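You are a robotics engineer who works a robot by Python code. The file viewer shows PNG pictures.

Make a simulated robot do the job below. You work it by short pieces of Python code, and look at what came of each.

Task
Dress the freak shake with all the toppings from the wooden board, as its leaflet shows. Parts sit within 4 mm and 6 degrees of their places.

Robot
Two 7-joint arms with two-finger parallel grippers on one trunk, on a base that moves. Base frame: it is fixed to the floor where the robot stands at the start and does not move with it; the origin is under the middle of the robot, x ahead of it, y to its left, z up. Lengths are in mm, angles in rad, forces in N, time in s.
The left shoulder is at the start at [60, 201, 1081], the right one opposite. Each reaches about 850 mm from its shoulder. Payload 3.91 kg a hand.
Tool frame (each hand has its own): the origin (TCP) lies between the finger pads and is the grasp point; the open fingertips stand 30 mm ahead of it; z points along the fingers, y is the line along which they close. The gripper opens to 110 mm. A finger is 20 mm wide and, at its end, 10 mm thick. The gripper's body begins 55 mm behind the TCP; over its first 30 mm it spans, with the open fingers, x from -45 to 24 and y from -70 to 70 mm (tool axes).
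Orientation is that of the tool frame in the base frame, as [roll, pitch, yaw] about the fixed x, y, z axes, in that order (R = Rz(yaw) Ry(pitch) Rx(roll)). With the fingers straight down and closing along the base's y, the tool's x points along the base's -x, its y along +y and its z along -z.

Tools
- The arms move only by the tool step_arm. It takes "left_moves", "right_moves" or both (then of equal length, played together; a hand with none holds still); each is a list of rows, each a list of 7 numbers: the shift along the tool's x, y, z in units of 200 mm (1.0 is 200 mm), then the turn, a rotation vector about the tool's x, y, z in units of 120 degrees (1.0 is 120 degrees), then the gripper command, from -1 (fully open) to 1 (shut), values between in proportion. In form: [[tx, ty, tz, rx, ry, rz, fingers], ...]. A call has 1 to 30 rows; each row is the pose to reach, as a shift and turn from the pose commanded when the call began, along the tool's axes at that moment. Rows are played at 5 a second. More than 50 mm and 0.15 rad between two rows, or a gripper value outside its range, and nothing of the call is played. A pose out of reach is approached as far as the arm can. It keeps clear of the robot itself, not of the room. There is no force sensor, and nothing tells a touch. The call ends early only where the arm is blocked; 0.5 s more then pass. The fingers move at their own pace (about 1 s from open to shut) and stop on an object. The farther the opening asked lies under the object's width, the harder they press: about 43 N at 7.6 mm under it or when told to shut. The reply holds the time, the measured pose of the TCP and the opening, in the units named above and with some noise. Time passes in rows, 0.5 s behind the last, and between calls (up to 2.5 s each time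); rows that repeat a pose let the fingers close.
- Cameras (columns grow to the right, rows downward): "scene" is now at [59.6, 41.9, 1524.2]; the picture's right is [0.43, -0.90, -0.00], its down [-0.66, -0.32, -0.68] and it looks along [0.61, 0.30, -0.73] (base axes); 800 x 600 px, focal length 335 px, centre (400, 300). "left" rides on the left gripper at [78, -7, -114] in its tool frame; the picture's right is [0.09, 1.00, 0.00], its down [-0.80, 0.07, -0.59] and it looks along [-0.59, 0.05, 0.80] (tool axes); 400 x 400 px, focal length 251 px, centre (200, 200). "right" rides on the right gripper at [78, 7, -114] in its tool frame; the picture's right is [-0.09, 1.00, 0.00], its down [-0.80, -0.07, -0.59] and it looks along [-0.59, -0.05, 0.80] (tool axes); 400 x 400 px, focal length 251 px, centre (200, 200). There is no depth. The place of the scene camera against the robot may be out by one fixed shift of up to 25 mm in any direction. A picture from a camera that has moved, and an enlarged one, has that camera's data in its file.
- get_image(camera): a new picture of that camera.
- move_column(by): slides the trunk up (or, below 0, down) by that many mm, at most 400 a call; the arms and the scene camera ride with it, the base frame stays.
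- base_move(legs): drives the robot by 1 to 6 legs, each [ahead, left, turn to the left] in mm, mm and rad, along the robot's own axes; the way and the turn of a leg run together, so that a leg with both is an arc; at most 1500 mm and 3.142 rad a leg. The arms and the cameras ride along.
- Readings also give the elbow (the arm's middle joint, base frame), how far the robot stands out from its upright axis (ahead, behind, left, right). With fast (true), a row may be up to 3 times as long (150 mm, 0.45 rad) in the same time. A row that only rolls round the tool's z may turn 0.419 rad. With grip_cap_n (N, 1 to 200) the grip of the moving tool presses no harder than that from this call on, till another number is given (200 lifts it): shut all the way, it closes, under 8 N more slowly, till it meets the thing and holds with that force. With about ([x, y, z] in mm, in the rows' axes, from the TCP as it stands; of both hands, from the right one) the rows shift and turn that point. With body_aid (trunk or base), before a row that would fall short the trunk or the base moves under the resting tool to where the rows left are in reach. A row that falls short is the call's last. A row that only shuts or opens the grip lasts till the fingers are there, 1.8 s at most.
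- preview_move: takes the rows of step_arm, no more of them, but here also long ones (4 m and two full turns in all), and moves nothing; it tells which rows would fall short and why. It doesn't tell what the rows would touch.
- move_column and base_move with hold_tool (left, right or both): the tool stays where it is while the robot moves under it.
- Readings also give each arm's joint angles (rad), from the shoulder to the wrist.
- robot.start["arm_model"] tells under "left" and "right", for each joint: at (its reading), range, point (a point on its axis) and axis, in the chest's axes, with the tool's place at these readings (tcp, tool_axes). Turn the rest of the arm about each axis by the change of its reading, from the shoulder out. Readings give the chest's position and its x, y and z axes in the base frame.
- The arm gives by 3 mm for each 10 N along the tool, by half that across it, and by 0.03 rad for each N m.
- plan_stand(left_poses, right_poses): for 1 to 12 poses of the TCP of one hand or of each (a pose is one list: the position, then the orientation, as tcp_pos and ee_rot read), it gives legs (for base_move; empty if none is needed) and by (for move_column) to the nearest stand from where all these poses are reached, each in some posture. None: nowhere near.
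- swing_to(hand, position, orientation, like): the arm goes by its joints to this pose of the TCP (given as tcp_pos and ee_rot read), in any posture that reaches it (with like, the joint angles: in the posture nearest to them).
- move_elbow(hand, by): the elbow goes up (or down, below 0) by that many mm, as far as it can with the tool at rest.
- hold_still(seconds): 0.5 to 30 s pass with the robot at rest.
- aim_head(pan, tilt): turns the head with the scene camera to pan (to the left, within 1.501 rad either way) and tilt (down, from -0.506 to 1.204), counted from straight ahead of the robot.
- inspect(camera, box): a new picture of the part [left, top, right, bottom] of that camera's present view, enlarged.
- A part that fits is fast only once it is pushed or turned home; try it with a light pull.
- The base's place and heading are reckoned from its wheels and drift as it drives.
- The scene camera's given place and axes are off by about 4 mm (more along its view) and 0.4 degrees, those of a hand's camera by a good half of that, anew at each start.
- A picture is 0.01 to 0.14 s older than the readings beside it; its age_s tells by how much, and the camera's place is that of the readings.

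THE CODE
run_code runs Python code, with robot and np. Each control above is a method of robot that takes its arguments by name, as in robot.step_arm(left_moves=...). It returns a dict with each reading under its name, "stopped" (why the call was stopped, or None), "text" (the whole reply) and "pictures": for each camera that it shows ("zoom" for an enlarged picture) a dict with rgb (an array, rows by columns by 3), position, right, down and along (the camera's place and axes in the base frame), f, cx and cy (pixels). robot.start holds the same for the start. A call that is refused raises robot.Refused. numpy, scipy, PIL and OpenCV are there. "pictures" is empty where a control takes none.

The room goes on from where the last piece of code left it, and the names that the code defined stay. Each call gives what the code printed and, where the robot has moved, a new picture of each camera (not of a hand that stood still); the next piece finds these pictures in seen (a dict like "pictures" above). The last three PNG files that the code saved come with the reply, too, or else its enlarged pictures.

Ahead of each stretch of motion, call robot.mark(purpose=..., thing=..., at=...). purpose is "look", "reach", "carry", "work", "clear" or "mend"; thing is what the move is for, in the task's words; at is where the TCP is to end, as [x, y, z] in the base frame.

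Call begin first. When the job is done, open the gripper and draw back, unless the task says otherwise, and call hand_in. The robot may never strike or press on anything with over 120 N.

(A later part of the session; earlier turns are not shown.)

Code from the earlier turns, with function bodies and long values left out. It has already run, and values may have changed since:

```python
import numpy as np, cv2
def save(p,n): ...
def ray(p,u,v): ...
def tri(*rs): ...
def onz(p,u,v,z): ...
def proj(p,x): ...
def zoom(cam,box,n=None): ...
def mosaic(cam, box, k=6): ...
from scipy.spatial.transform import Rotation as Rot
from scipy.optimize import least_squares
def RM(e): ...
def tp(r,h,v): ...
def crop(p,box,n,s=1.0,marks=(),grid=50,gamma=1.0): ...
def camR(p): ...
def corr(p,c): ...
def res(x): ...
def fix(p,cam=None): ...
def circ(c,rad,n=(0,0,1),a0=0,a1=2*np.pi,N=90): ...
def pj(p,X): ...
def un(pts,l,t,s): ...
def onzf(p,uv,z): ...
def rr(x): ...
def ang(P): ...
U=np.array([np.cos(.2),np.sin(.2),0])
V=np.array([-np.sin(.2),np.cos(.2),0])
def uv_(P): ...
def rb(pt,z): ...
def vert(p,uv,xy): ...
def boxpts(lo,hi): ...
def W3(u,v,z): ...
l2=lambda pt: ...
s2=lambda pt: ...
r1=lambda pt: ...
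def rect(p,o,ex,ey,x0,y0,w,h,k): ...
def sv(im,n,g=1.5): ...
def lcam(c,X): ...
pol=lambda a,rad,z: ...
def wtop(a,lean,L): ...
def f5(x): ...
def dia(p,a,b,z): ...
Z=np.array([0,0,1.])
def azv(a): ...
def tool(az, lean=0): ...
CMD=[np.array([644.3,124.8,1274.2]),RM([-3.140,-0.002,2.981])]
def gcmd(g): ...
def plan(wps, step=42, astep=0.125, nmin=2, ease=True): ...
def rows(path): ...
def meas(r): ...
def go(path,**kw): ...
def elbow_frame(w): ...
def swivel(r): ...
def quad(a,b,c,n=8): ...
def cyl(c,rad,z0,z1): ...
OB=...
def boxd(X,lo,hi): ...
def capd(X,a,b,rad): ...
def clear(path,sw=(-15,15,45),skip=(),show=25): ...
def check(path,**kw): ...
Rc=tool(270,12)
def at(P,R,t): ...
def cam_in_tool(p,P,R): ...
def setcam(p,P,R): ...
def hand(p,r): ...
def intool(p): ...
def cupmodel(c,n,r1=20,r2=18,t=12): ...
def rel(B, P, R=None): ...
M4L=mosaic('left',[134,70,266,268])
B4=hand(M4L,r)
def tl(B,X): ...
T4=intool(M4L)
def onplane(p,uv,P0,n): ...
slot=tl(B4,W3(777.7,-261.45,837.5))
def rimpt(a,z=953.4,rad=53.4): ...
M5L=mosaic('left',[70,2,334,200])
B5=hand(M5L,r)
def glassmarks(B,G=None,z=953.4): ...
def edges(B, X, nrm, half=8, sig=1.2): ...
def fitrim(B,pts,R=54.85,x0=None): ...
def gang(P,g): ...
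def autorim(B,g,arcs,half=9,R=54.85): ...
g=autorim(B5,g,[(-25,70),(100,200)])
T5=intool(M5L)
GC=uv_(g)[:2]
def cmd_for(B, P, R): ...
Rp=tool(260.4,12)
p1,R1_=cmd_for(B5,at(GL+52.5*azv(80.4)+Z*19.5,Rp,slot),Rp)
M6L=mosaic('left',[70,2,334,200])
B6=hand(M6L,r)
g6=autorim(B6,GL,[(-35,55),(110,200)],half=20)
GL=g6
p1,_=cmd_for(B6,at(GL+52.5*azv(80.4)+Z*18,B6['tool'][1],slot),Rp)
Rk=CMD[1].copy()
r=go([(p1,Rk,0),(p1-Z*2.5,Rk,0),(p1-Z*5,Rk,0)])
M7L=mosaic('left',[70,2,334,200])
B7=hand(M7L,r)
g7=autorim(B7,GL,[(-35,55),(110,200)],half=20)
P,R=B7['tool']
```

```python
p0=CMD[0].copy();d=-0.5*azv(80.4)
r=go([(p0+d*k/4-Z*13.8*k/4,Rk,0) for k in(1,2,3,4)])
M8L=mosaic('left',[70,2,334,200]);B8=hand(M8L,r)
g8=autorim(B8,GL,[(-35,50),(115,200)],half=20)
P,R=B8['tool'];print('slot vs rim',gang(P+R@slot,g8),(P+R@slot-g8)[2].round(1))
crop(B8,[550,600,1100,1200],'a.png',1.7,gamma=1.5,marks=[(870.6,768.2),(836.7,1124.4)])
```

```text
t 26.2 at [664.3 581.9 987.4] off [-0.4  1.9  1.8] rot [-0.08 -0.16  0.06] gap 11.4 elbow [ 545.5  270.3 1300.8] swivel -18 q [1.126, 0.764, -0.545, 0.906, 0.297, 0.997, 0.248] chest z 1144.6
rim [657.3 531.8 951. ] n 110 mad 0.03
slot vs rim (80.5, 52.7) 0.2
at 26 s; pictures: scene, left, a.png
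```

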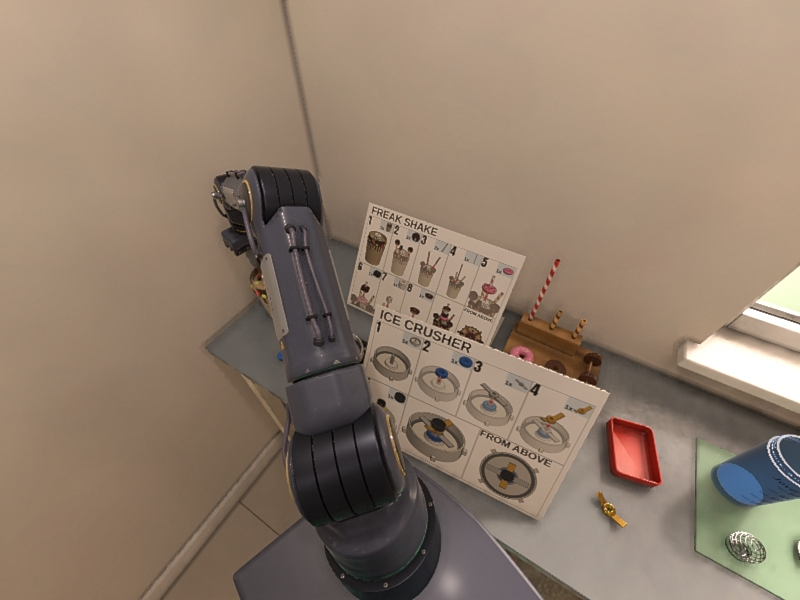

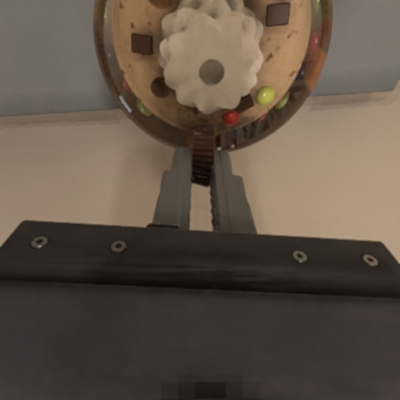

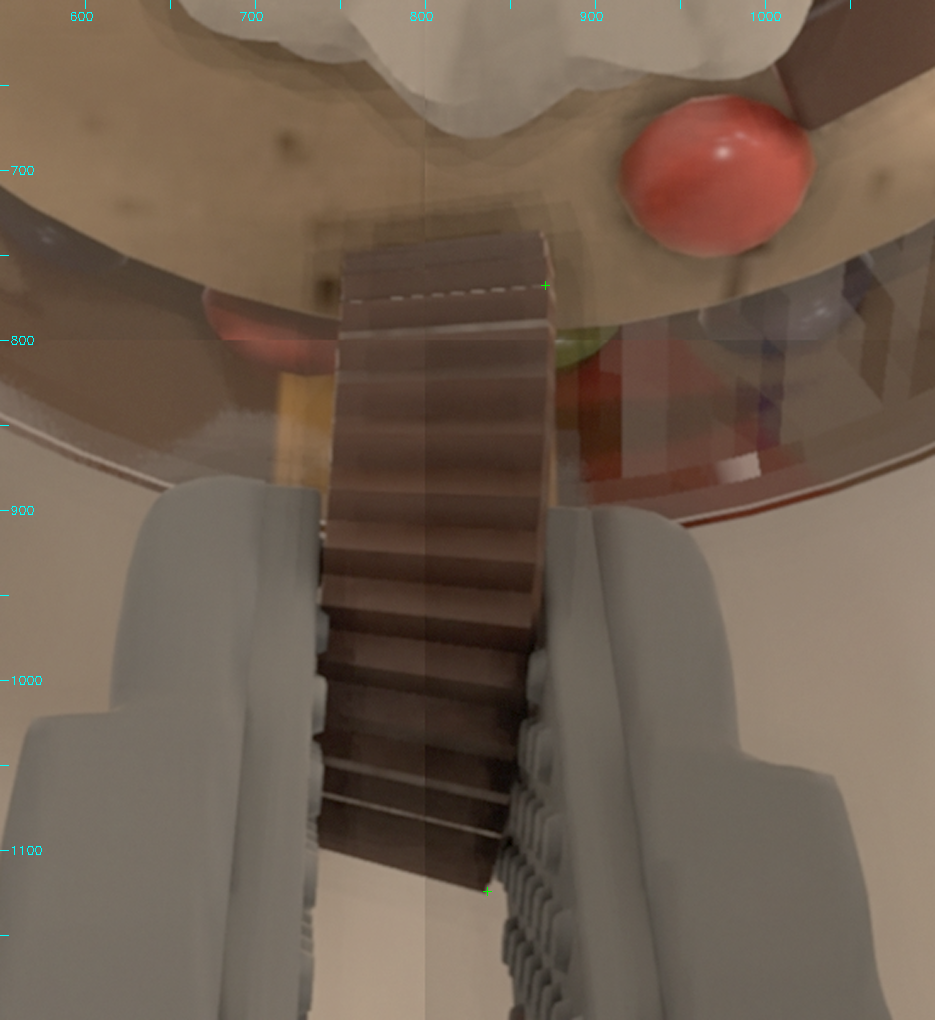

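```python
p0=CMD[0].copy()
r=go([(p0-Z*1.5,Rk,0)])
M=mosaic('left',[70,2,334,200]);B=hand(M,r);g=autorim(B,GL,[(-35,50),(115,200)],half=20);P,R=B['tool'];h=(P+R@slot-g)[2];print('pressed: slot over rim',h.round(2))
if h>-0.7:
    robot.mark(purpose='clear',thing='first slotted chocolate cup',at=list((p0+Z*55).round(0)))
    r=go([(p0-Z*1.0,Rk,26)])
    r=go(plan([(p0+Z*55-V*8,Rk,26)],step=25))
    M9L=mosaic('left',[70,2,334,200]);B9=hand(M9L,r);g9=autorim(B9,GL,[(-20,55),(105,180)],half=20)
    mk=[pj(B9,e) for e in cupmodel(g9+52.5*azv(80.4)+4*Z,azv(170.4))]
    crop(B9,[400,150,1200,900],'a.png',1.5,gamma=1.5,marks=mk)
```

```text
t 26.5 at [664.3 581.6 987.4] off [-0.4  1.6  3.3] rot [-0.08 -0.21  0.06] gap 11.4 elbow [ 547.8  270.3 1302. ] swivel -19 q [1.124, 0.763, -0.545, 0.909, 0.297, 0.993, 0.248] chest z 1144.6
rim [657.3 531.8 951. ] n 111 mad 0.029
pressed: slot over rim 0.2
t 27.3 at [666.2 582.6 985.6] off [1.5 2.5 1. ] rot [-0.08 -0.21  0.06] gap 26.1 elbow [ 549.6  268.1 1303.2] swivel -19 q [1.124, 0.764, -0.545, 0.911, 0.297, 0.99, 0.248] chest z 1144.5
t 28.6 at [ 665.9  574.4 1040.8] off [1.2 2.3 0.2] rot [-0.08 -0.21  0.06] gap 26.1 elbow [ 540.9  255.3 1329.6] swivel -18 q [1.089, 0.672, -0.565, 0.908, 0.262, 1.086, 0.264] chest z 1144.5
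rim [657.4 531.6 951.4] n 100 mad 0.033
at 29 s; pictures: scene, left, a.png
```

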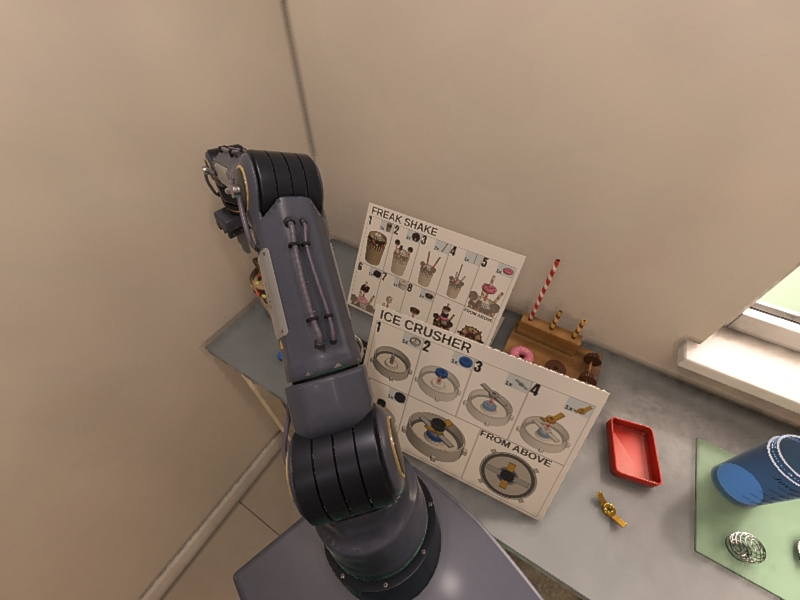

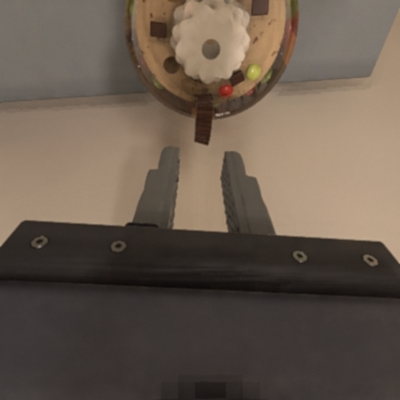

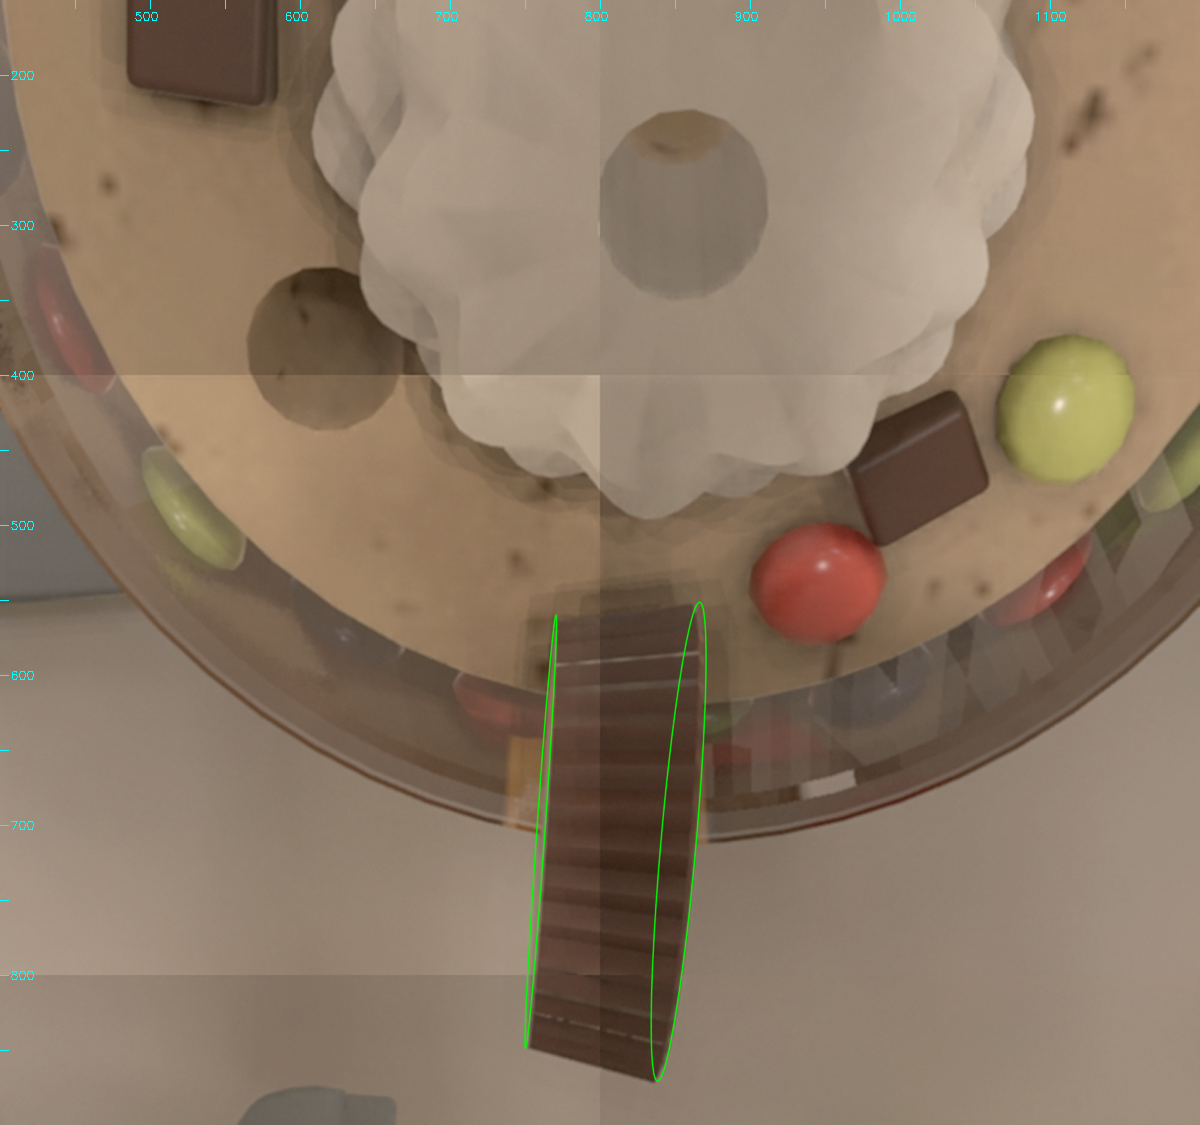

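```python
OFFB=W3(0.9,0.6,-1.5);OFFG=W3(0.8,1.6,1.2)
OB['cupL']=circ(GL+52.5*azv(80.4)+4*Z,20,azv(170.4))
gB=at(W3(841.0,-261.2,853.5),Rc,(0,0,20))-OFFB
path=plan([(W3(700,380,1120),Rp,26),(W3(780,-50,1150),Rc,26),(W3(832,-235,1060),Rc,26),(gB+Z*50,Rc,26),(gB,Rc,26)],step=44)
clear(path,show=25)
robot.mark(purpose='reach',thing='second slotted chocolate cup on the board',at=list(gB.round(0)))
r=go(path)
M10=mosaic('left',[101,70,299,202]);B10=hand(M10,r)
mk=[pj(B10,e) for e in cupmodel(W3(841,-261.2,841.5),-U)]+[pj(B10,[W3(751.5,v,837.5),W3(900,v,837.5)]) for v in(-263.4,-259.6)]
crop(B10,[0,0,1200,800],'a.png',1.1,gamma=1.3,marks=mk);print(uv_(B10['tool'][0]-CMD[0]))
```

```text
rows 26 wrist reach 602 {}
t 34.9 at [ 838.2 -264.8  873.3] off [-1.9  1.2 -1.3] rot [ 0.07 -0.32 -0.1 ] gap 26.1 elbow [ 623.8 -140.2 1235.7] swivel 5 q [-0.316, 1.403, -0.286, 0.798, -0.25, 1.175, 2.306] chest z 1145.3
[ 0.2  0.5 -1.3]
at 35 s; pictures: scene, left, a.png
```

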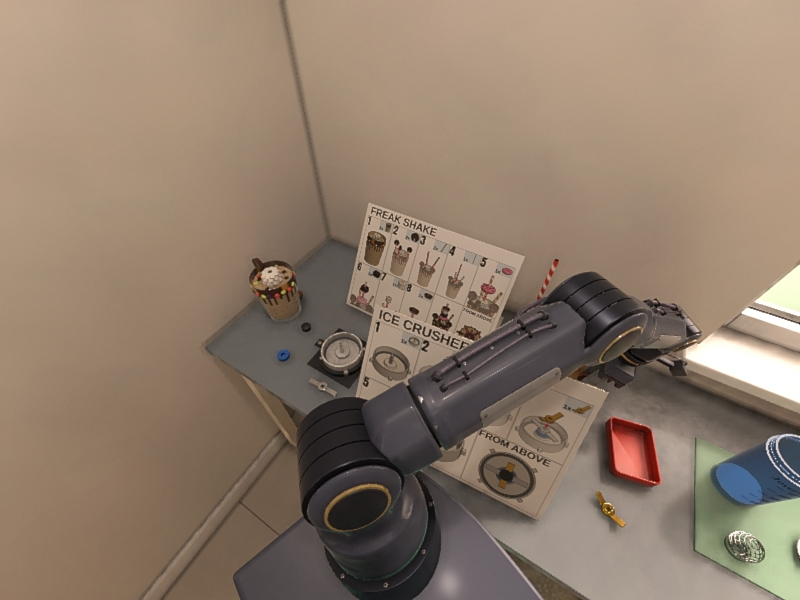

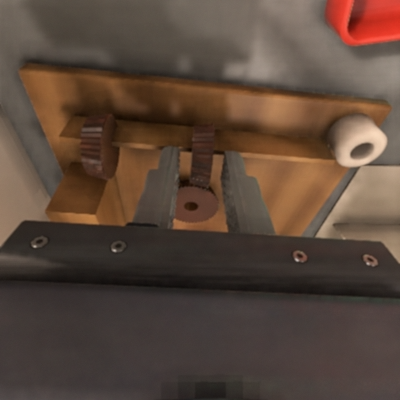

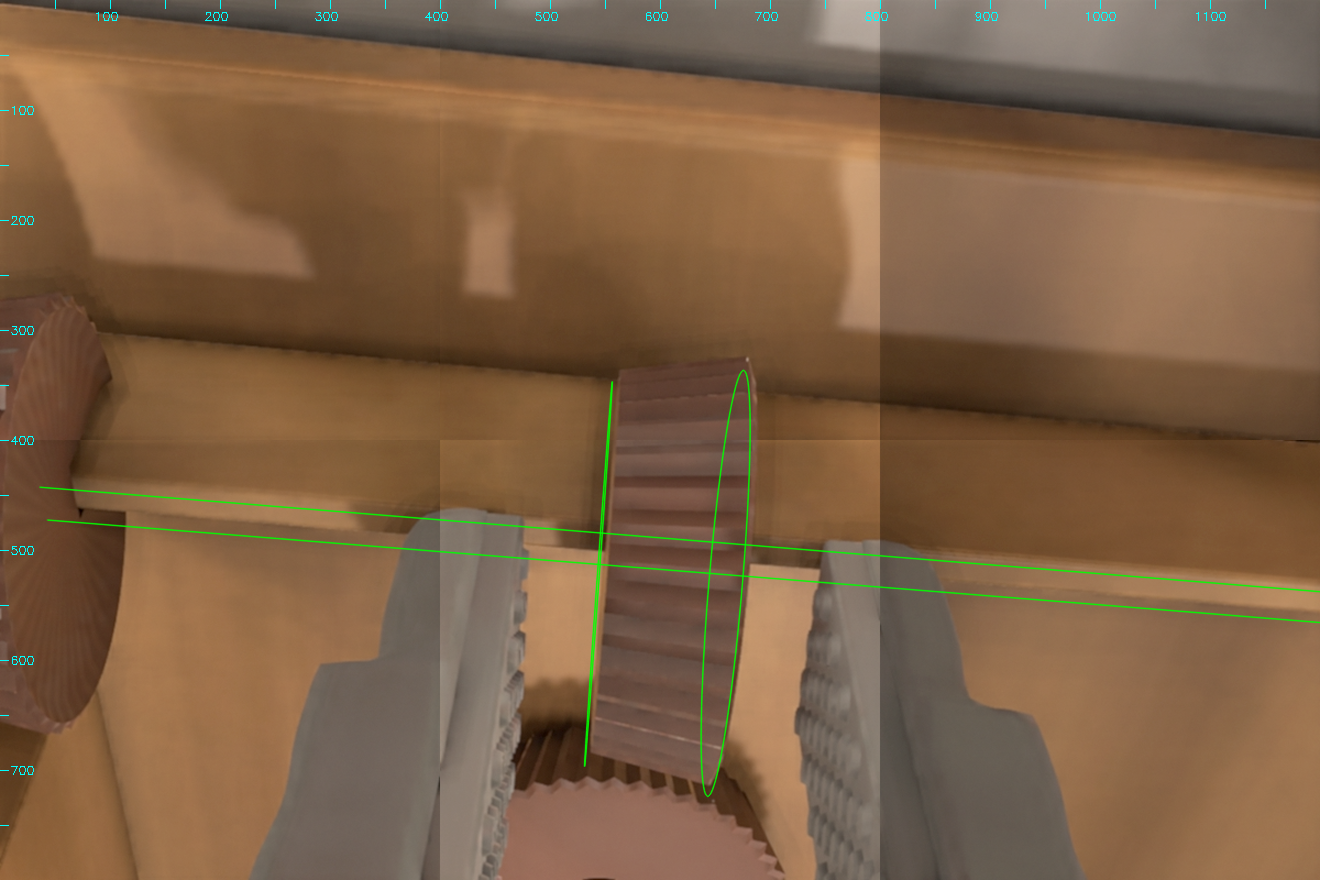

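```python
r=go([(CMD[0].copy(),CMD[1].copy(),0)])
M11=mosaic('left',[134,70,266,202]);B11=hand(M11,r)
def railfit(B,u0,spans):
    # the rail's top edges and foot in picture B -> sideways offset (v) for rail top at z 837.5
    out=[]
    for v,z in((-259.6,837.5),(-263.4,837.5),(-263.7,814)):
        us=np.concatenate([np.arange(u0+a,u0+b,1.) for a,b in spans]);X=pj(B,[W3(u,v,z) for u in us]);n=np.tile([-0.08,1.],(len(X),1))
        E=edges(B,X,n,13);E=E[np.isfinite(E[:,0])];out.append(np.median([uv_(onzf(B,e[:2],z)*1000)[1]/1000 for e in E]))
    return np.array(out)
print('first',railfit(B4,778,[(22,42)]),uv_(B4['tool'][0]));print('now',railfit(B11,840,[(22,42),(-42,-24)]),uv_(B11['tool'][0]))
sv(np.hstack([M4L['rgb'][250:760,200:640],M11['rgb'][250:760,200:640]]).repeat(2,0).repeat(2,1),'a.png')
Zq=fix(zoom('scene',[235,245,331,317]),'scene');crop(Zq,[0,0,800,600],'b.png',1.3,gamma=1.4,grid=0)
```

```text
t 36.6 at [ 838.2 -264.8  873.7] off [-1.9  1.2 -0.9] rot [ 0.06 -0.32 -0.16] gap 11.2 elbow [ 623.8 -140.2 1235.7] swivel 5 q [-0.316, 1.403, -0.288, 0.796, -0.25, 1.176, 2.306] chest z 1145.4
first [-259.666 -263.719 -263.798] [ 778.1 -264.   873.5]
now [-261.252 -264.624 -265.334] [ 840.3 -265.4  873.6]
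at 37 s; pictures: scene, left, a.png, b.png
```

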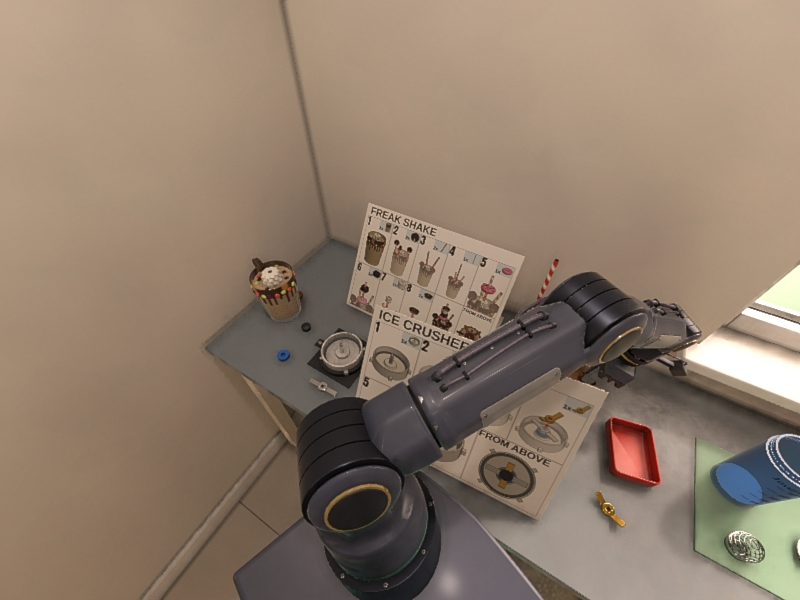

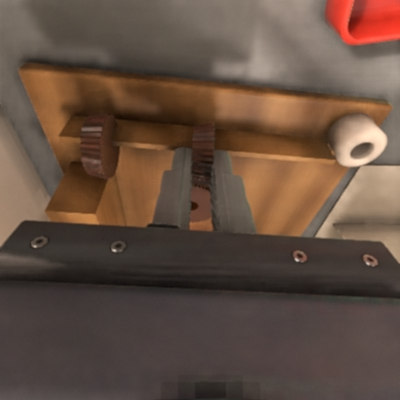

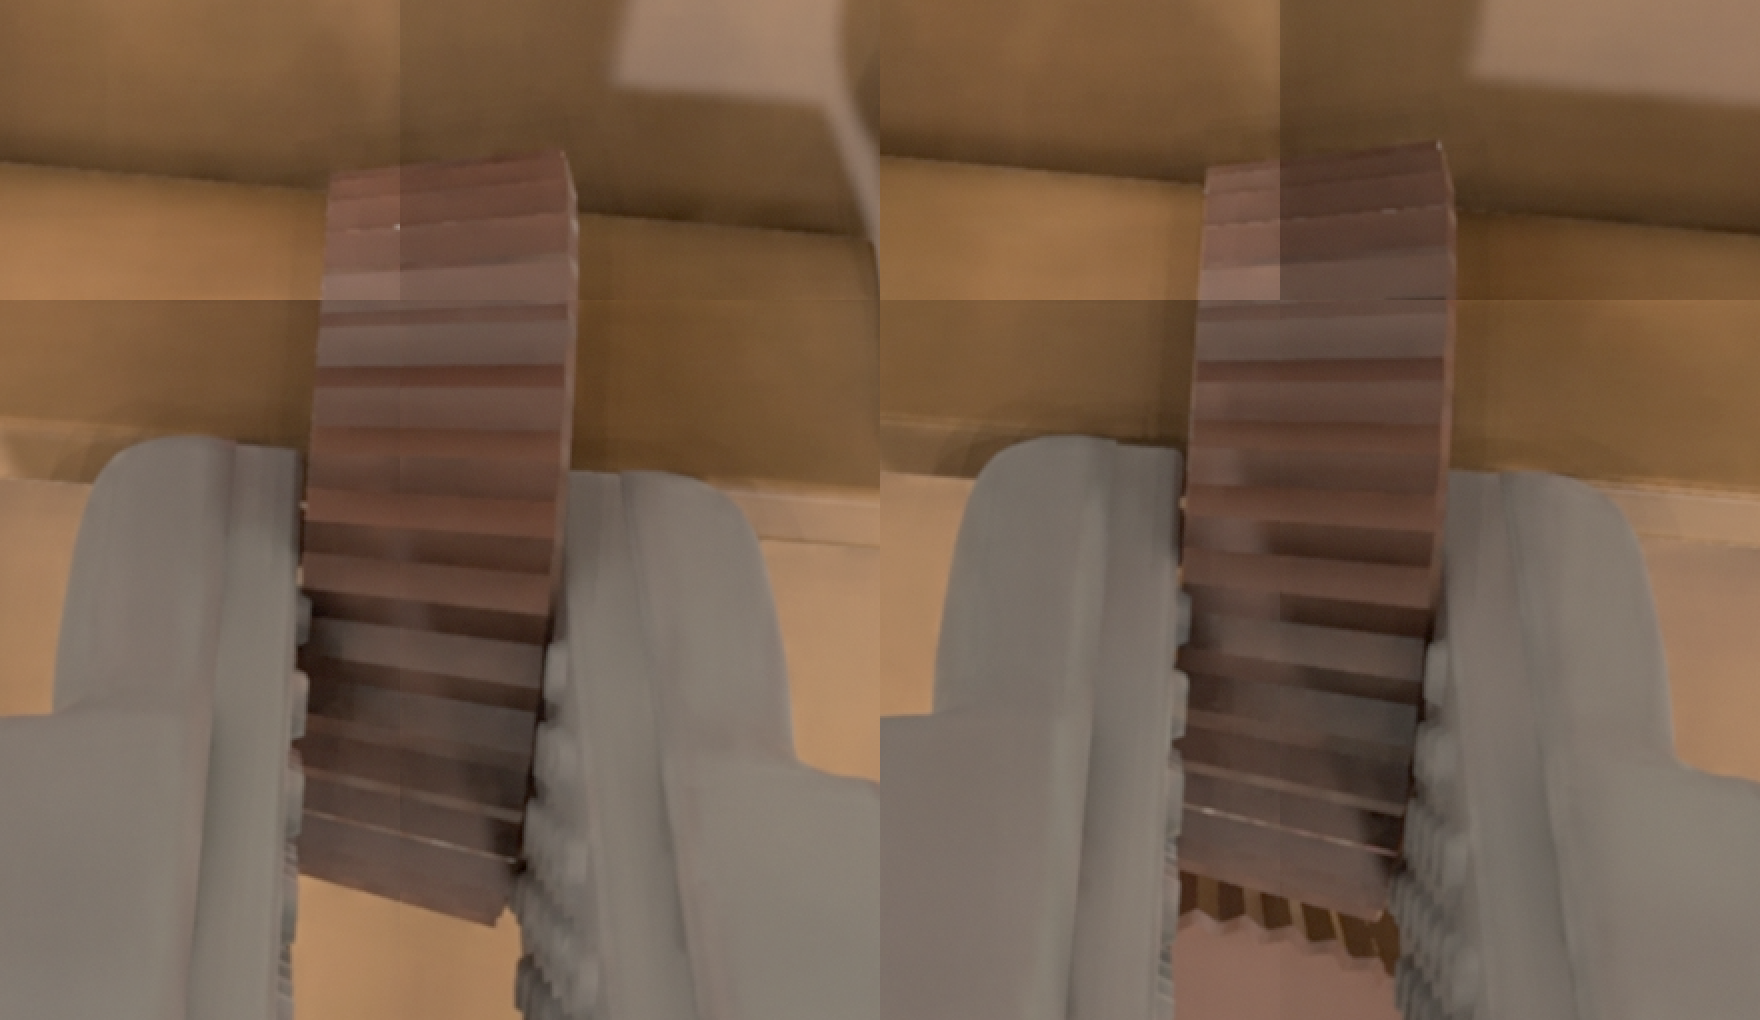

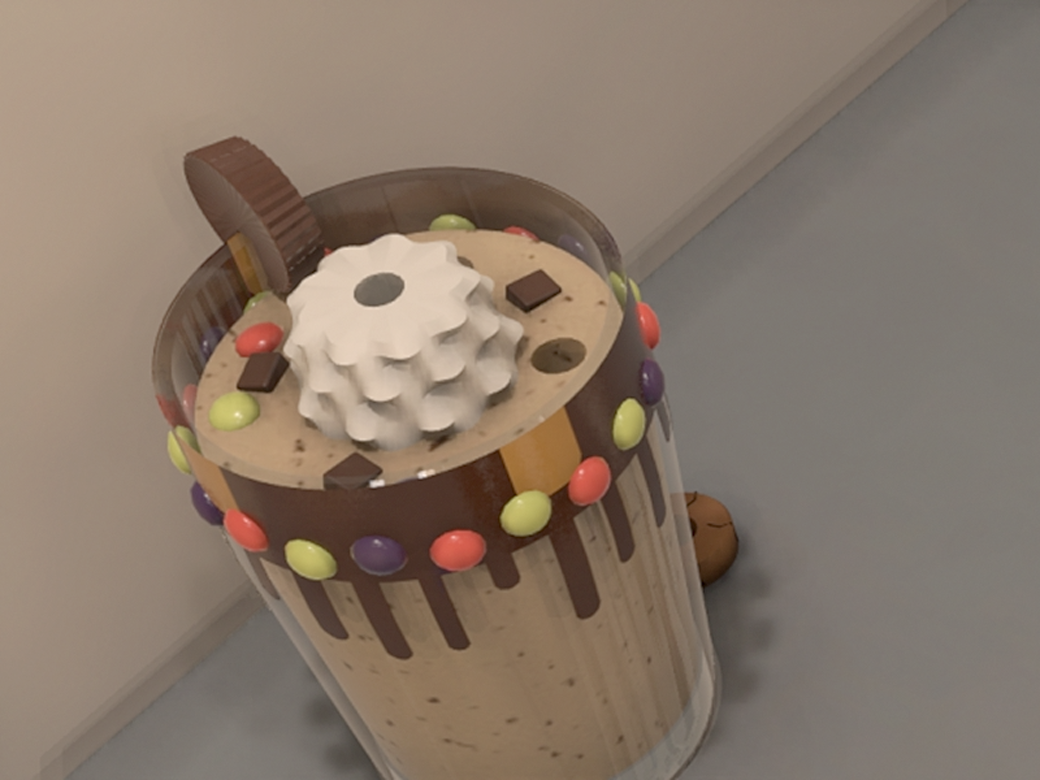

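```python
slot2=slot+[0.35,0,0];GL=W3(657.4,531.7,951.3);OFFG=W3(0.8,1.5,1.3)
Rp=tool(350.4,12);tgt=at(GL+52.5*azv(170.4),Rp,slot2)-OFFG
g0=CMD[0].copy()
path=plan([(g0+Z*40,Rc,0),(W3(825,-215,1060),Rc,0),(W3(770,-60,1140),tool(285,12),0),(W3(660,380,1125),tool(340,12),0),(tgt+Z*75-V*8,Rp,0),(tgt+Z*45,Rp,0)],step=45)+[(tgt+Z*33,Rp,0),(tgt+Z*25,Rp,0),(tgt+Z*22,Rp,0)]
check(path,show=30)
robot.mark(purpose='carry',thing='second slotted chocolate cup to the rim of the glass',at=list(tgt.round(0)))
if len(path)<=30:
    r=go(path)
    M12=mosaic('left',[70,2,334,200]);B12=hand(M12,r);print('tool vs cmd',uv_(B12['tool'][0]-CMD[0]))
    g=autorim(B12,GL,[(100,150),(190,285)],half=22);P,R=B12['tool'];print('slot vs rim',gang(P+R@slot2,g),(P+R@slot2-g)[2].round(1))
    crop(B12,[0,0,1600,1200],'a.png',0.8,gamma=1.3,marks=[pj(B12,circ(g,54.85))])
```

```text
rows 28 wrist reach 600 {'glass/finger': (25.1, 27)}
every row is in reach
t 43.3 at [ 606.5  540.8 1008.6] off [-0.3  2.2  0.5] rot [0.07 0.08 0.19] gap 11.1 elbow [ 561.2  250.7 1311.4] swivel -28 q [1.016, 0.744, -0.78, 0.969, 0.304, 1.271, 1.761] chest z 1144.8
tool vs cmd [1.4 2.7 0.8]
rim [657.9 534.1 951.3] n 98 mad 0.021
slot vs rim (171.5, 52.1) 21.5
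at 43 s; pictures: scene, left, a.png
```

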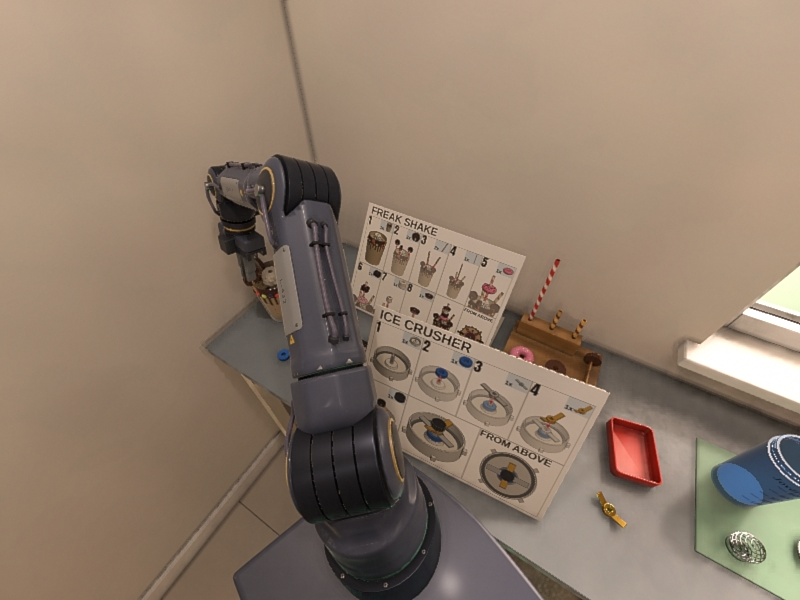

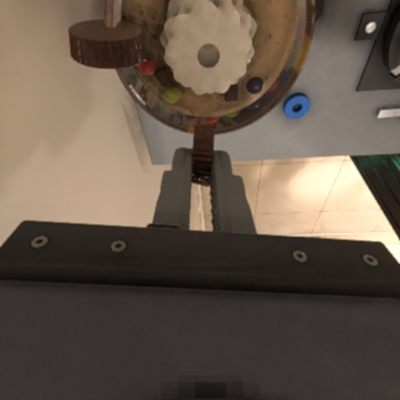

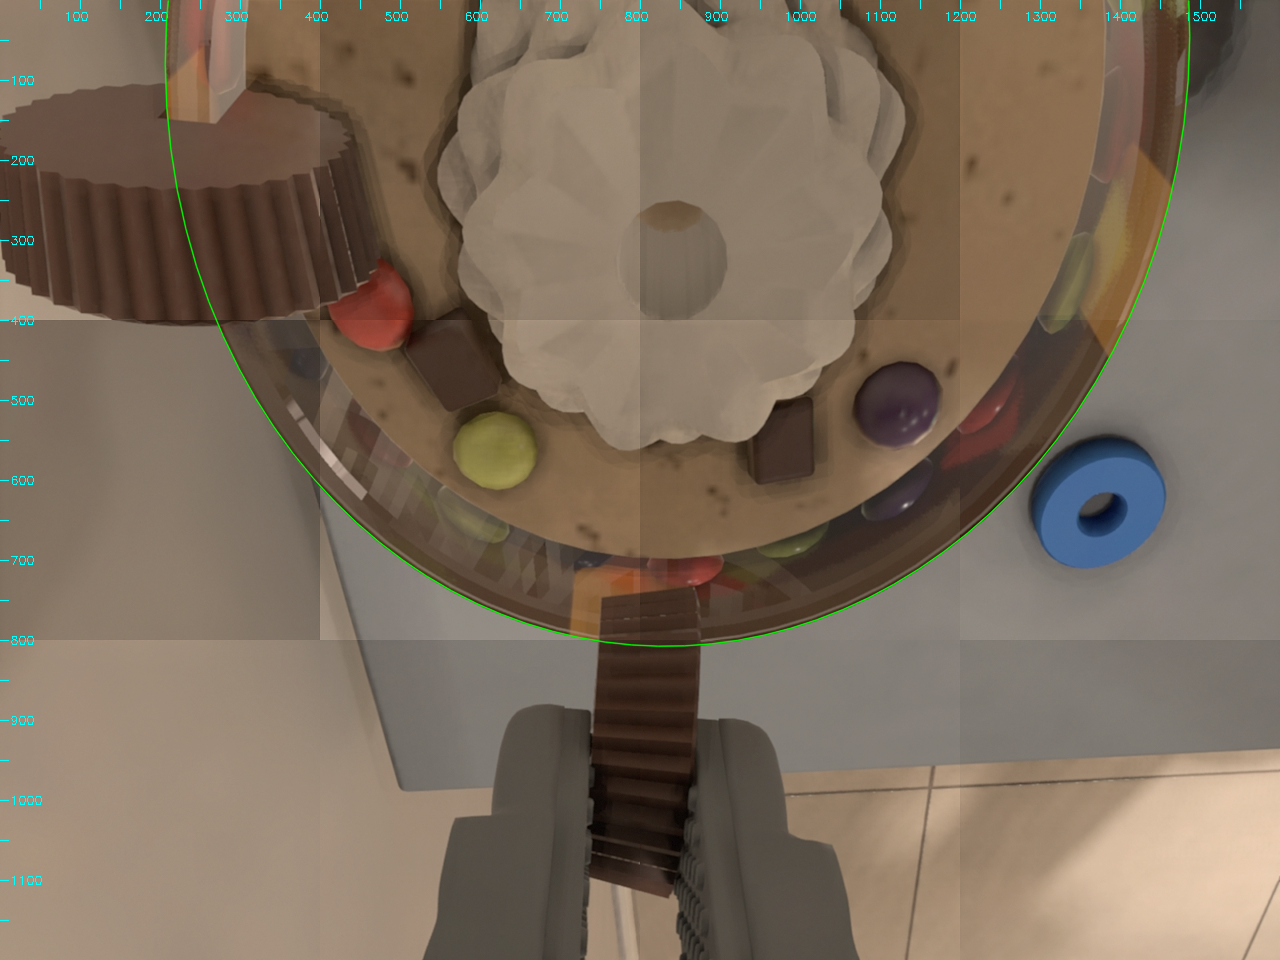

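```python
def rimcheck(r,sl,arcs,G,box=[70,2,334,200]):
    B=hand(mosaic('left',box),r);g=autorim(B,G,arcs,half=22);P,R=B['tool'];s=P+R@sl
    print('slot vs rim',gang(s,g),(s-g)[2].round(1));return B,g,(s-g)[2]
Rk=CMD[1].copy();arcs=[(105,140),(205,285)]
p1,_=cmd_for(B12,at(g+52.4*azv(170.4)+Z*18.5,B12['tool'][1],slot2),Rk)
r=go([(p1,Rk,0),(p1-Z*3,Rk,0),(p1-Z*6.5,Rk,0)])
B,g,h=rimcheck(r,slot2,arcs,g)
if h<13:
    p0=CMD[0].copy();r=go([(p0-Z*(h+1.5)*k/4,Rk,0) for k in(1,2,3,4)])
    B,g,h=rimcheck(r,slot2,arcs,g)
crop(B,[550,600,1100,1200],'a.png',1.7,gamma=1.5)
```

```text
t 44.2 at [ 607.   541.  1000.1] off [0.3 1.3 1.5] rot [0.2  0.08 0.25] gap 11.1 elbow [ 562.8  253.9 1308.1] swivel -27 q [1.023, 0.759, -0.775, 0.972, 0.309, 1.251, 1.759] chest z 1144.8
rim [658.6 533.8 952.4] n 78 mad 0.017
slot vs rim (170.5, 53.0) 11.5
t 45.3 at [606.1 541.1 988.6] off [-0.6  1.4  3. ] rot [0.2  0.08 0.25] gap 11.1 elbow [ 562.6  253.8 1300.4] swivel -28 q [1.03, 0.777, -0.768, 0.976, 0.318, 1.23, 1.758] chest z 1144.8
rim [657.5 532.7 951.2] n 72 mad 0.023
slot vs rim (169.4, 53.2) 0.2
at 45 s; pictures: scene, left, a.png
```

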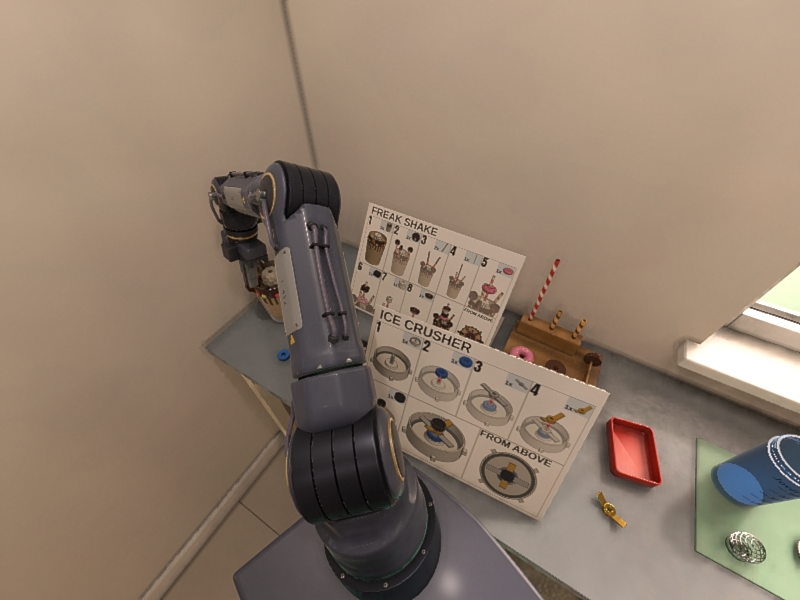

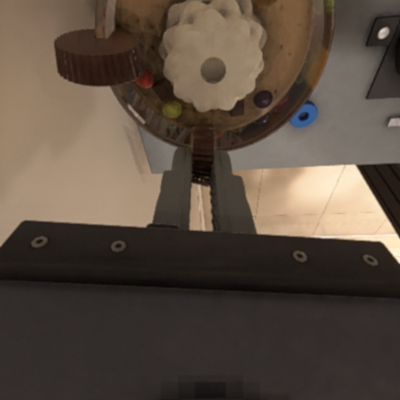

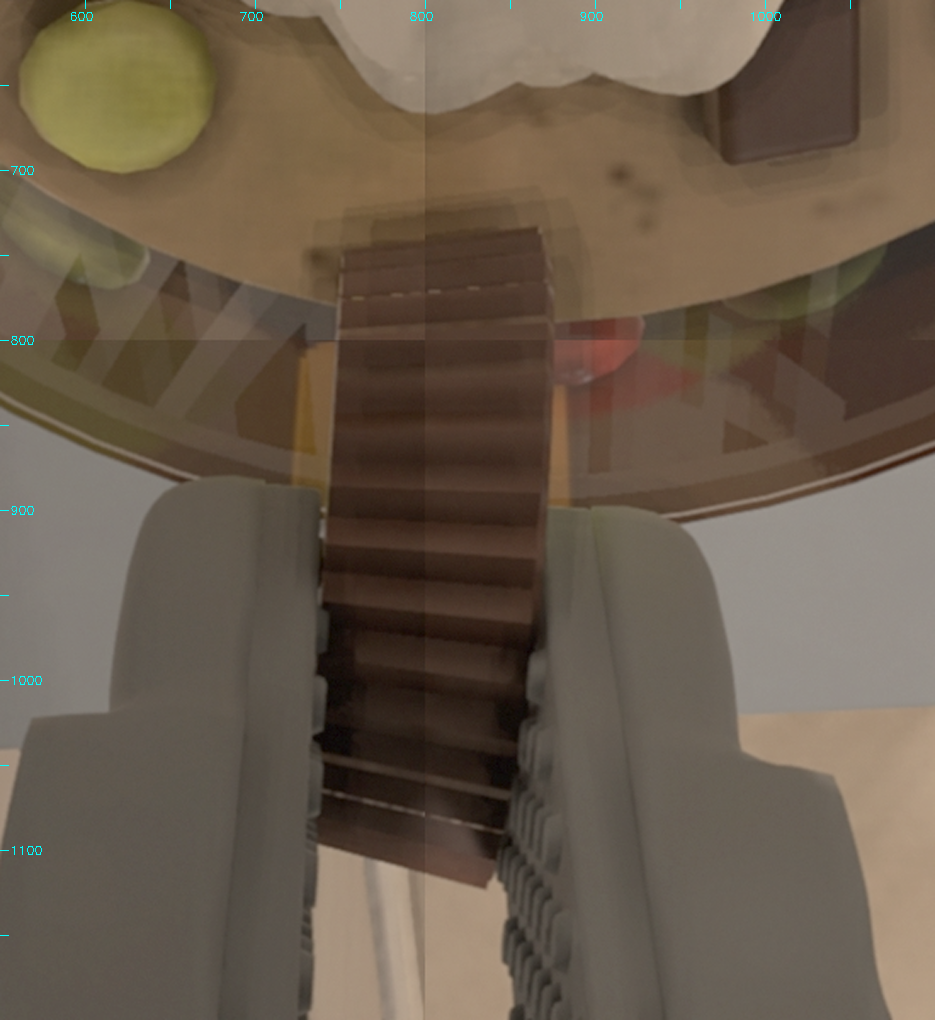

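```python
p0=CMD[0].copy()
robot.mark(purpose='clear',thing='second slotted chocolate cup',at=list((p0+Z*50).round(0)))
r=go([(p0+Z*0.5,Rk,26)])
OB['cupF']=circ(GL+52.5*azv(170.4)+4*Z,20,azv(260.4))
Rv=tool(270,0);OFFB=W3(0.3,0.5,-1.4)
gC=at(W3(902.4,-261.2,853.5),Rv,(0,0,20))-OFFB
path=plan([(p0+Z*40,Rk,26),(W3(660,400,1120),tool(340,10),26),(W3(790,-60,1145),tool(282,3),26),(W3(880,-240,1040),Rv,26),(gC+Z*50,Rv,26),(gC,Rv,26)],step=47,astep=.135)
check(path,show=25)
```

```text
t 46.1 at [605.4 540.  988.2] off [-1.3  0.3  2.1] rot [ 0.21  0.2  -0.26] gap 26.1 elbow [ 565.1  254.6 1299.5] swivel -29 q [1.028, 0.777, -0.77, 0.979, 0.318, 1.23, 1.766] chest z 1144.8
rows 26 wrist reach 628 {'w2/body': (10.2, 25), 'glass/finger': (15.1, 0), 'cupF/finger': (12.4, 0)}
every row is in reach
at 47 s; pictures: scene, left
```

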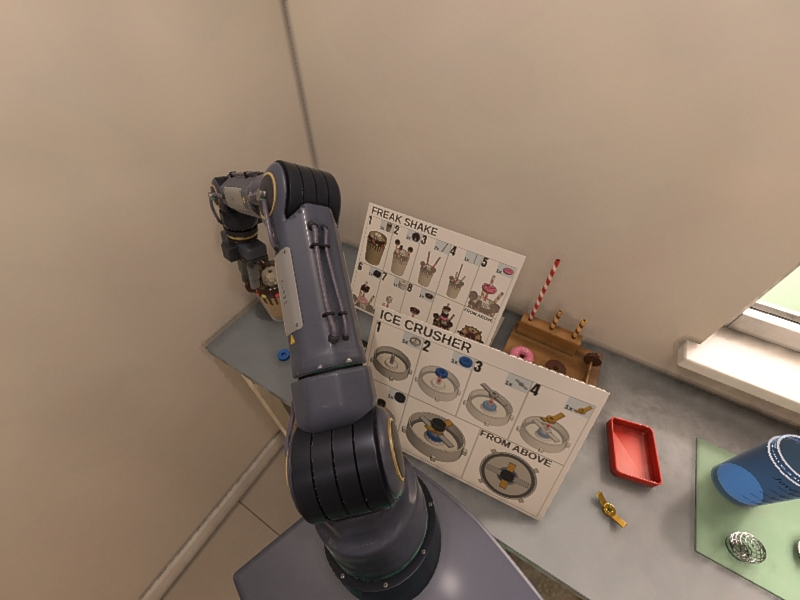

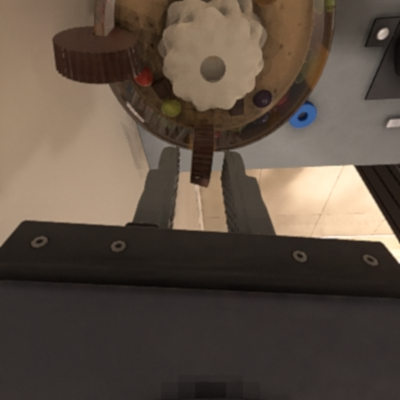

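```python
robot.mark(purpose='reach',thing='third slotted chocolate cup on the board',at=list(gC.round(0)))
r=go(path)
M13=mosaic('left',[101,70,299,202]);B13=hand(M13,r)
mk=[pj(B13,e) for e in cupmodel(W3(902.4,-261.2,841.5),-U)]+[pj(B13,[W3(800,v,837.5),W3(925,v,837.5)]) for v in(-263.4,-259.6)]
crop(B13,[0,0,1200,800],'a.png',1.1,gamma=1.3,marks=mk);print(uv_(B13['tool'][0]-CMD[0]))
```

```text
t 52.9 at [ 900.6 -261.1  874.8] off [-1.5  0.6 -0.1] rot [-0.15 -0.29 -0.05] gap 26.1 elbow [ 652.2 -113.  1198.1] swivel 6 q [-0.171, 1.463, -0.269, 0.548, -0.087, 1.189, 2.1] chest z 1144.4
[0.2 0.3 0.4]
at 53 s; pictures: scene, left, a.png
```

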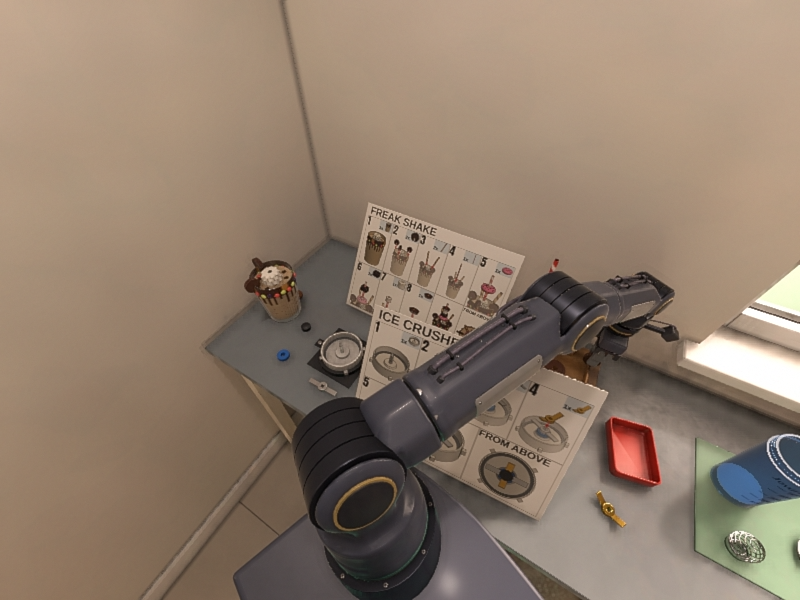

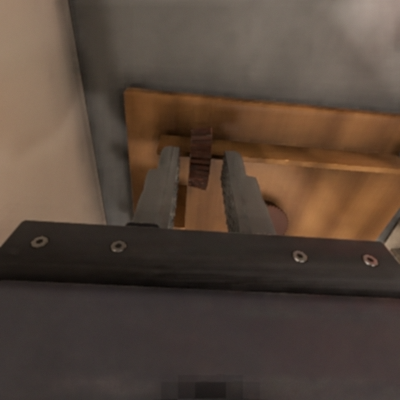

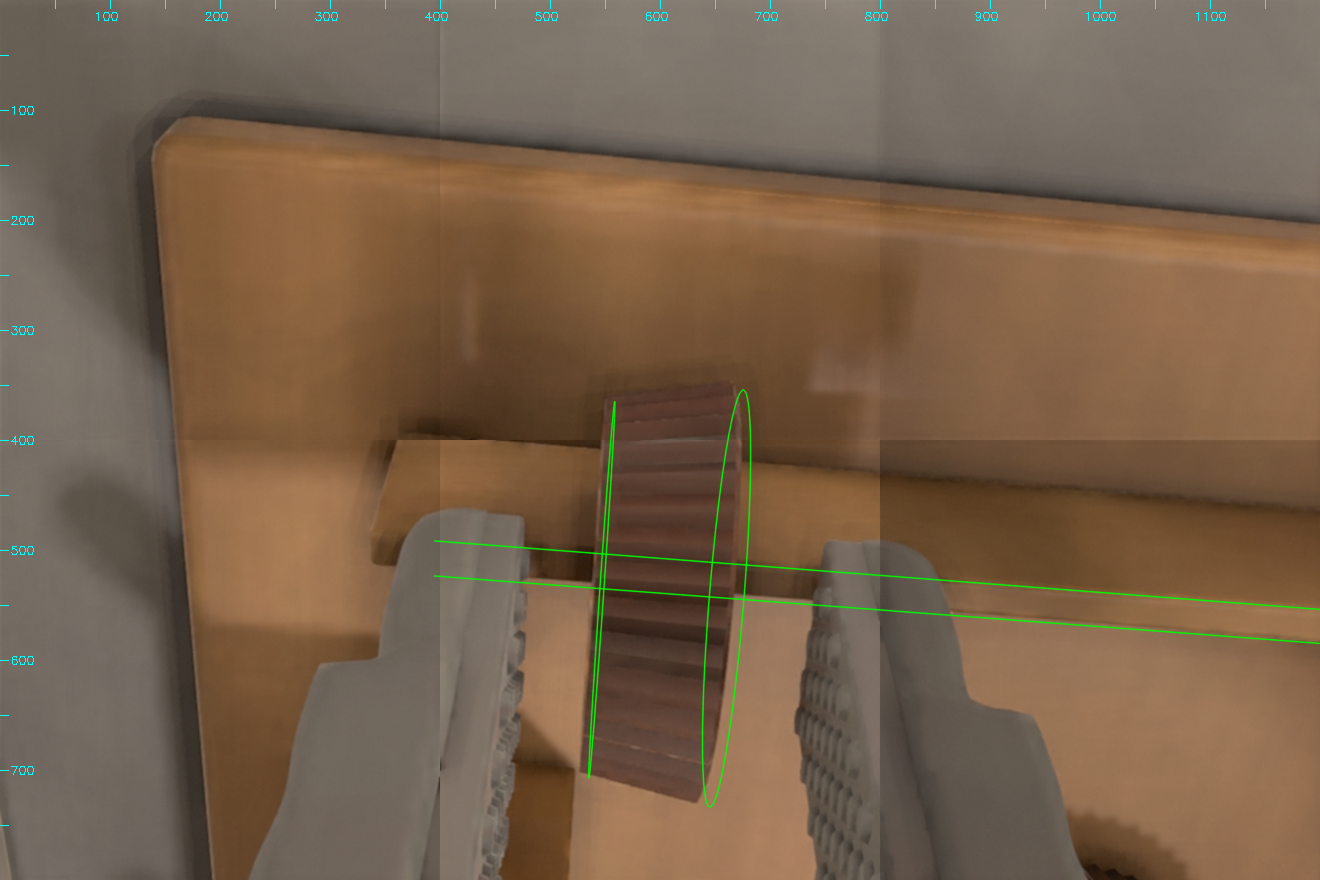

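```python
r=go([(CMD[0].copy(),CMD[1].copy(),0)])
M14=mosaic('left',[134,70,266,202]);B14=hand(M14,r)
rf=railfit(B14,902,[(-42,-24)]);print(rf,uv_(B14['tool'][0]))
slot3=tl(B14,W3(902,(rf[0]+rf[1])/2+0.15,837.5));slot3[1]=0;print(slot3)
T14=intool(M14);crop(T14,[200,250,640,780],'b.png',2,gamma=1.4,marks=[pj(T14,e) for e in cupmodel(slot3-[0,0,4],(0,1,0))])
GL=W3(657.6,532.2,951.3)
Rp=tool(260.4,0);tgt=at(GL+52.6*azv(260.4),Rp,slot3)-OFFG
g0=CMD[0].copy()
path=plan([(g0+Z*40,Rv,0),(W3(875,-235,1040),Rv,0),(W3(790,-60,1140),Rv,0),(W3(680,340,1125),Rp,0),(tgt+Z*75-V*8,Rp,0),(tgt+Z*45,Rp,0)],step=45)+[(tgt+Z*33,Rp,0),(tgt+Z*25,Rp,0),(tgt+Z*22,Rp,0)]
check(path,show=30)
robot.mark(purpose='carry',thing='third slotted chocolate cup to the rim of the glass',at=list(tgt.round(0)))
if len(path)<=30 and 10<r['left_finger_gap']<13:
    r=go(path)
    M15=mosaic('left',[70,68,334,266]);B15=hand(M15,r);print('tool vs cmd',uv_(B15['tool'][0]-CMD[0]))
    crop(B15,[0,0,1600,1200],'a.png',0.9,gamma=1.4,marks=[pj(B15,circ(GL,54.85))])
```

```text
t 54.6 at [ 900.5 -260.5  875.7] off [-1.6  1.2  0.8] rot [-0.09 -0.17 -0.05] gap 11.2 elbow [ 652.2 -113.  1198.1] swivel 6 q [-0.171, 1.463, -0.269, 0.545, -0.087, 1.189, 2.098] chest z 1144.4
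[-259.956 -263.491 -264.118] [ 902.1 -261.4  875.7]
[ 0.312  0.    38.162]
rows 27 wrist reach 627 {'block/finger': (29.7, 0), 'w2/body': (16.6, 0), 'glass/finger': (27.9, 26)}
every row is in reach
t 60.5 at [ 647.7  482.8 1012.3] off [-0.3  3.7  2.1] rot [ 0.09 -0.17 -0.25] gap 11.1 elbow [ 542.1  226.6 1358.6] swivel -17 q [0.942, 0.581, -0.641, 1.215, 0.328, 1.096, 0.227] chest z 1145.1
tool vs cmd [1.1 3.7 2. ]
at 60 s; pictures: scene, left, b.png, a.png
```

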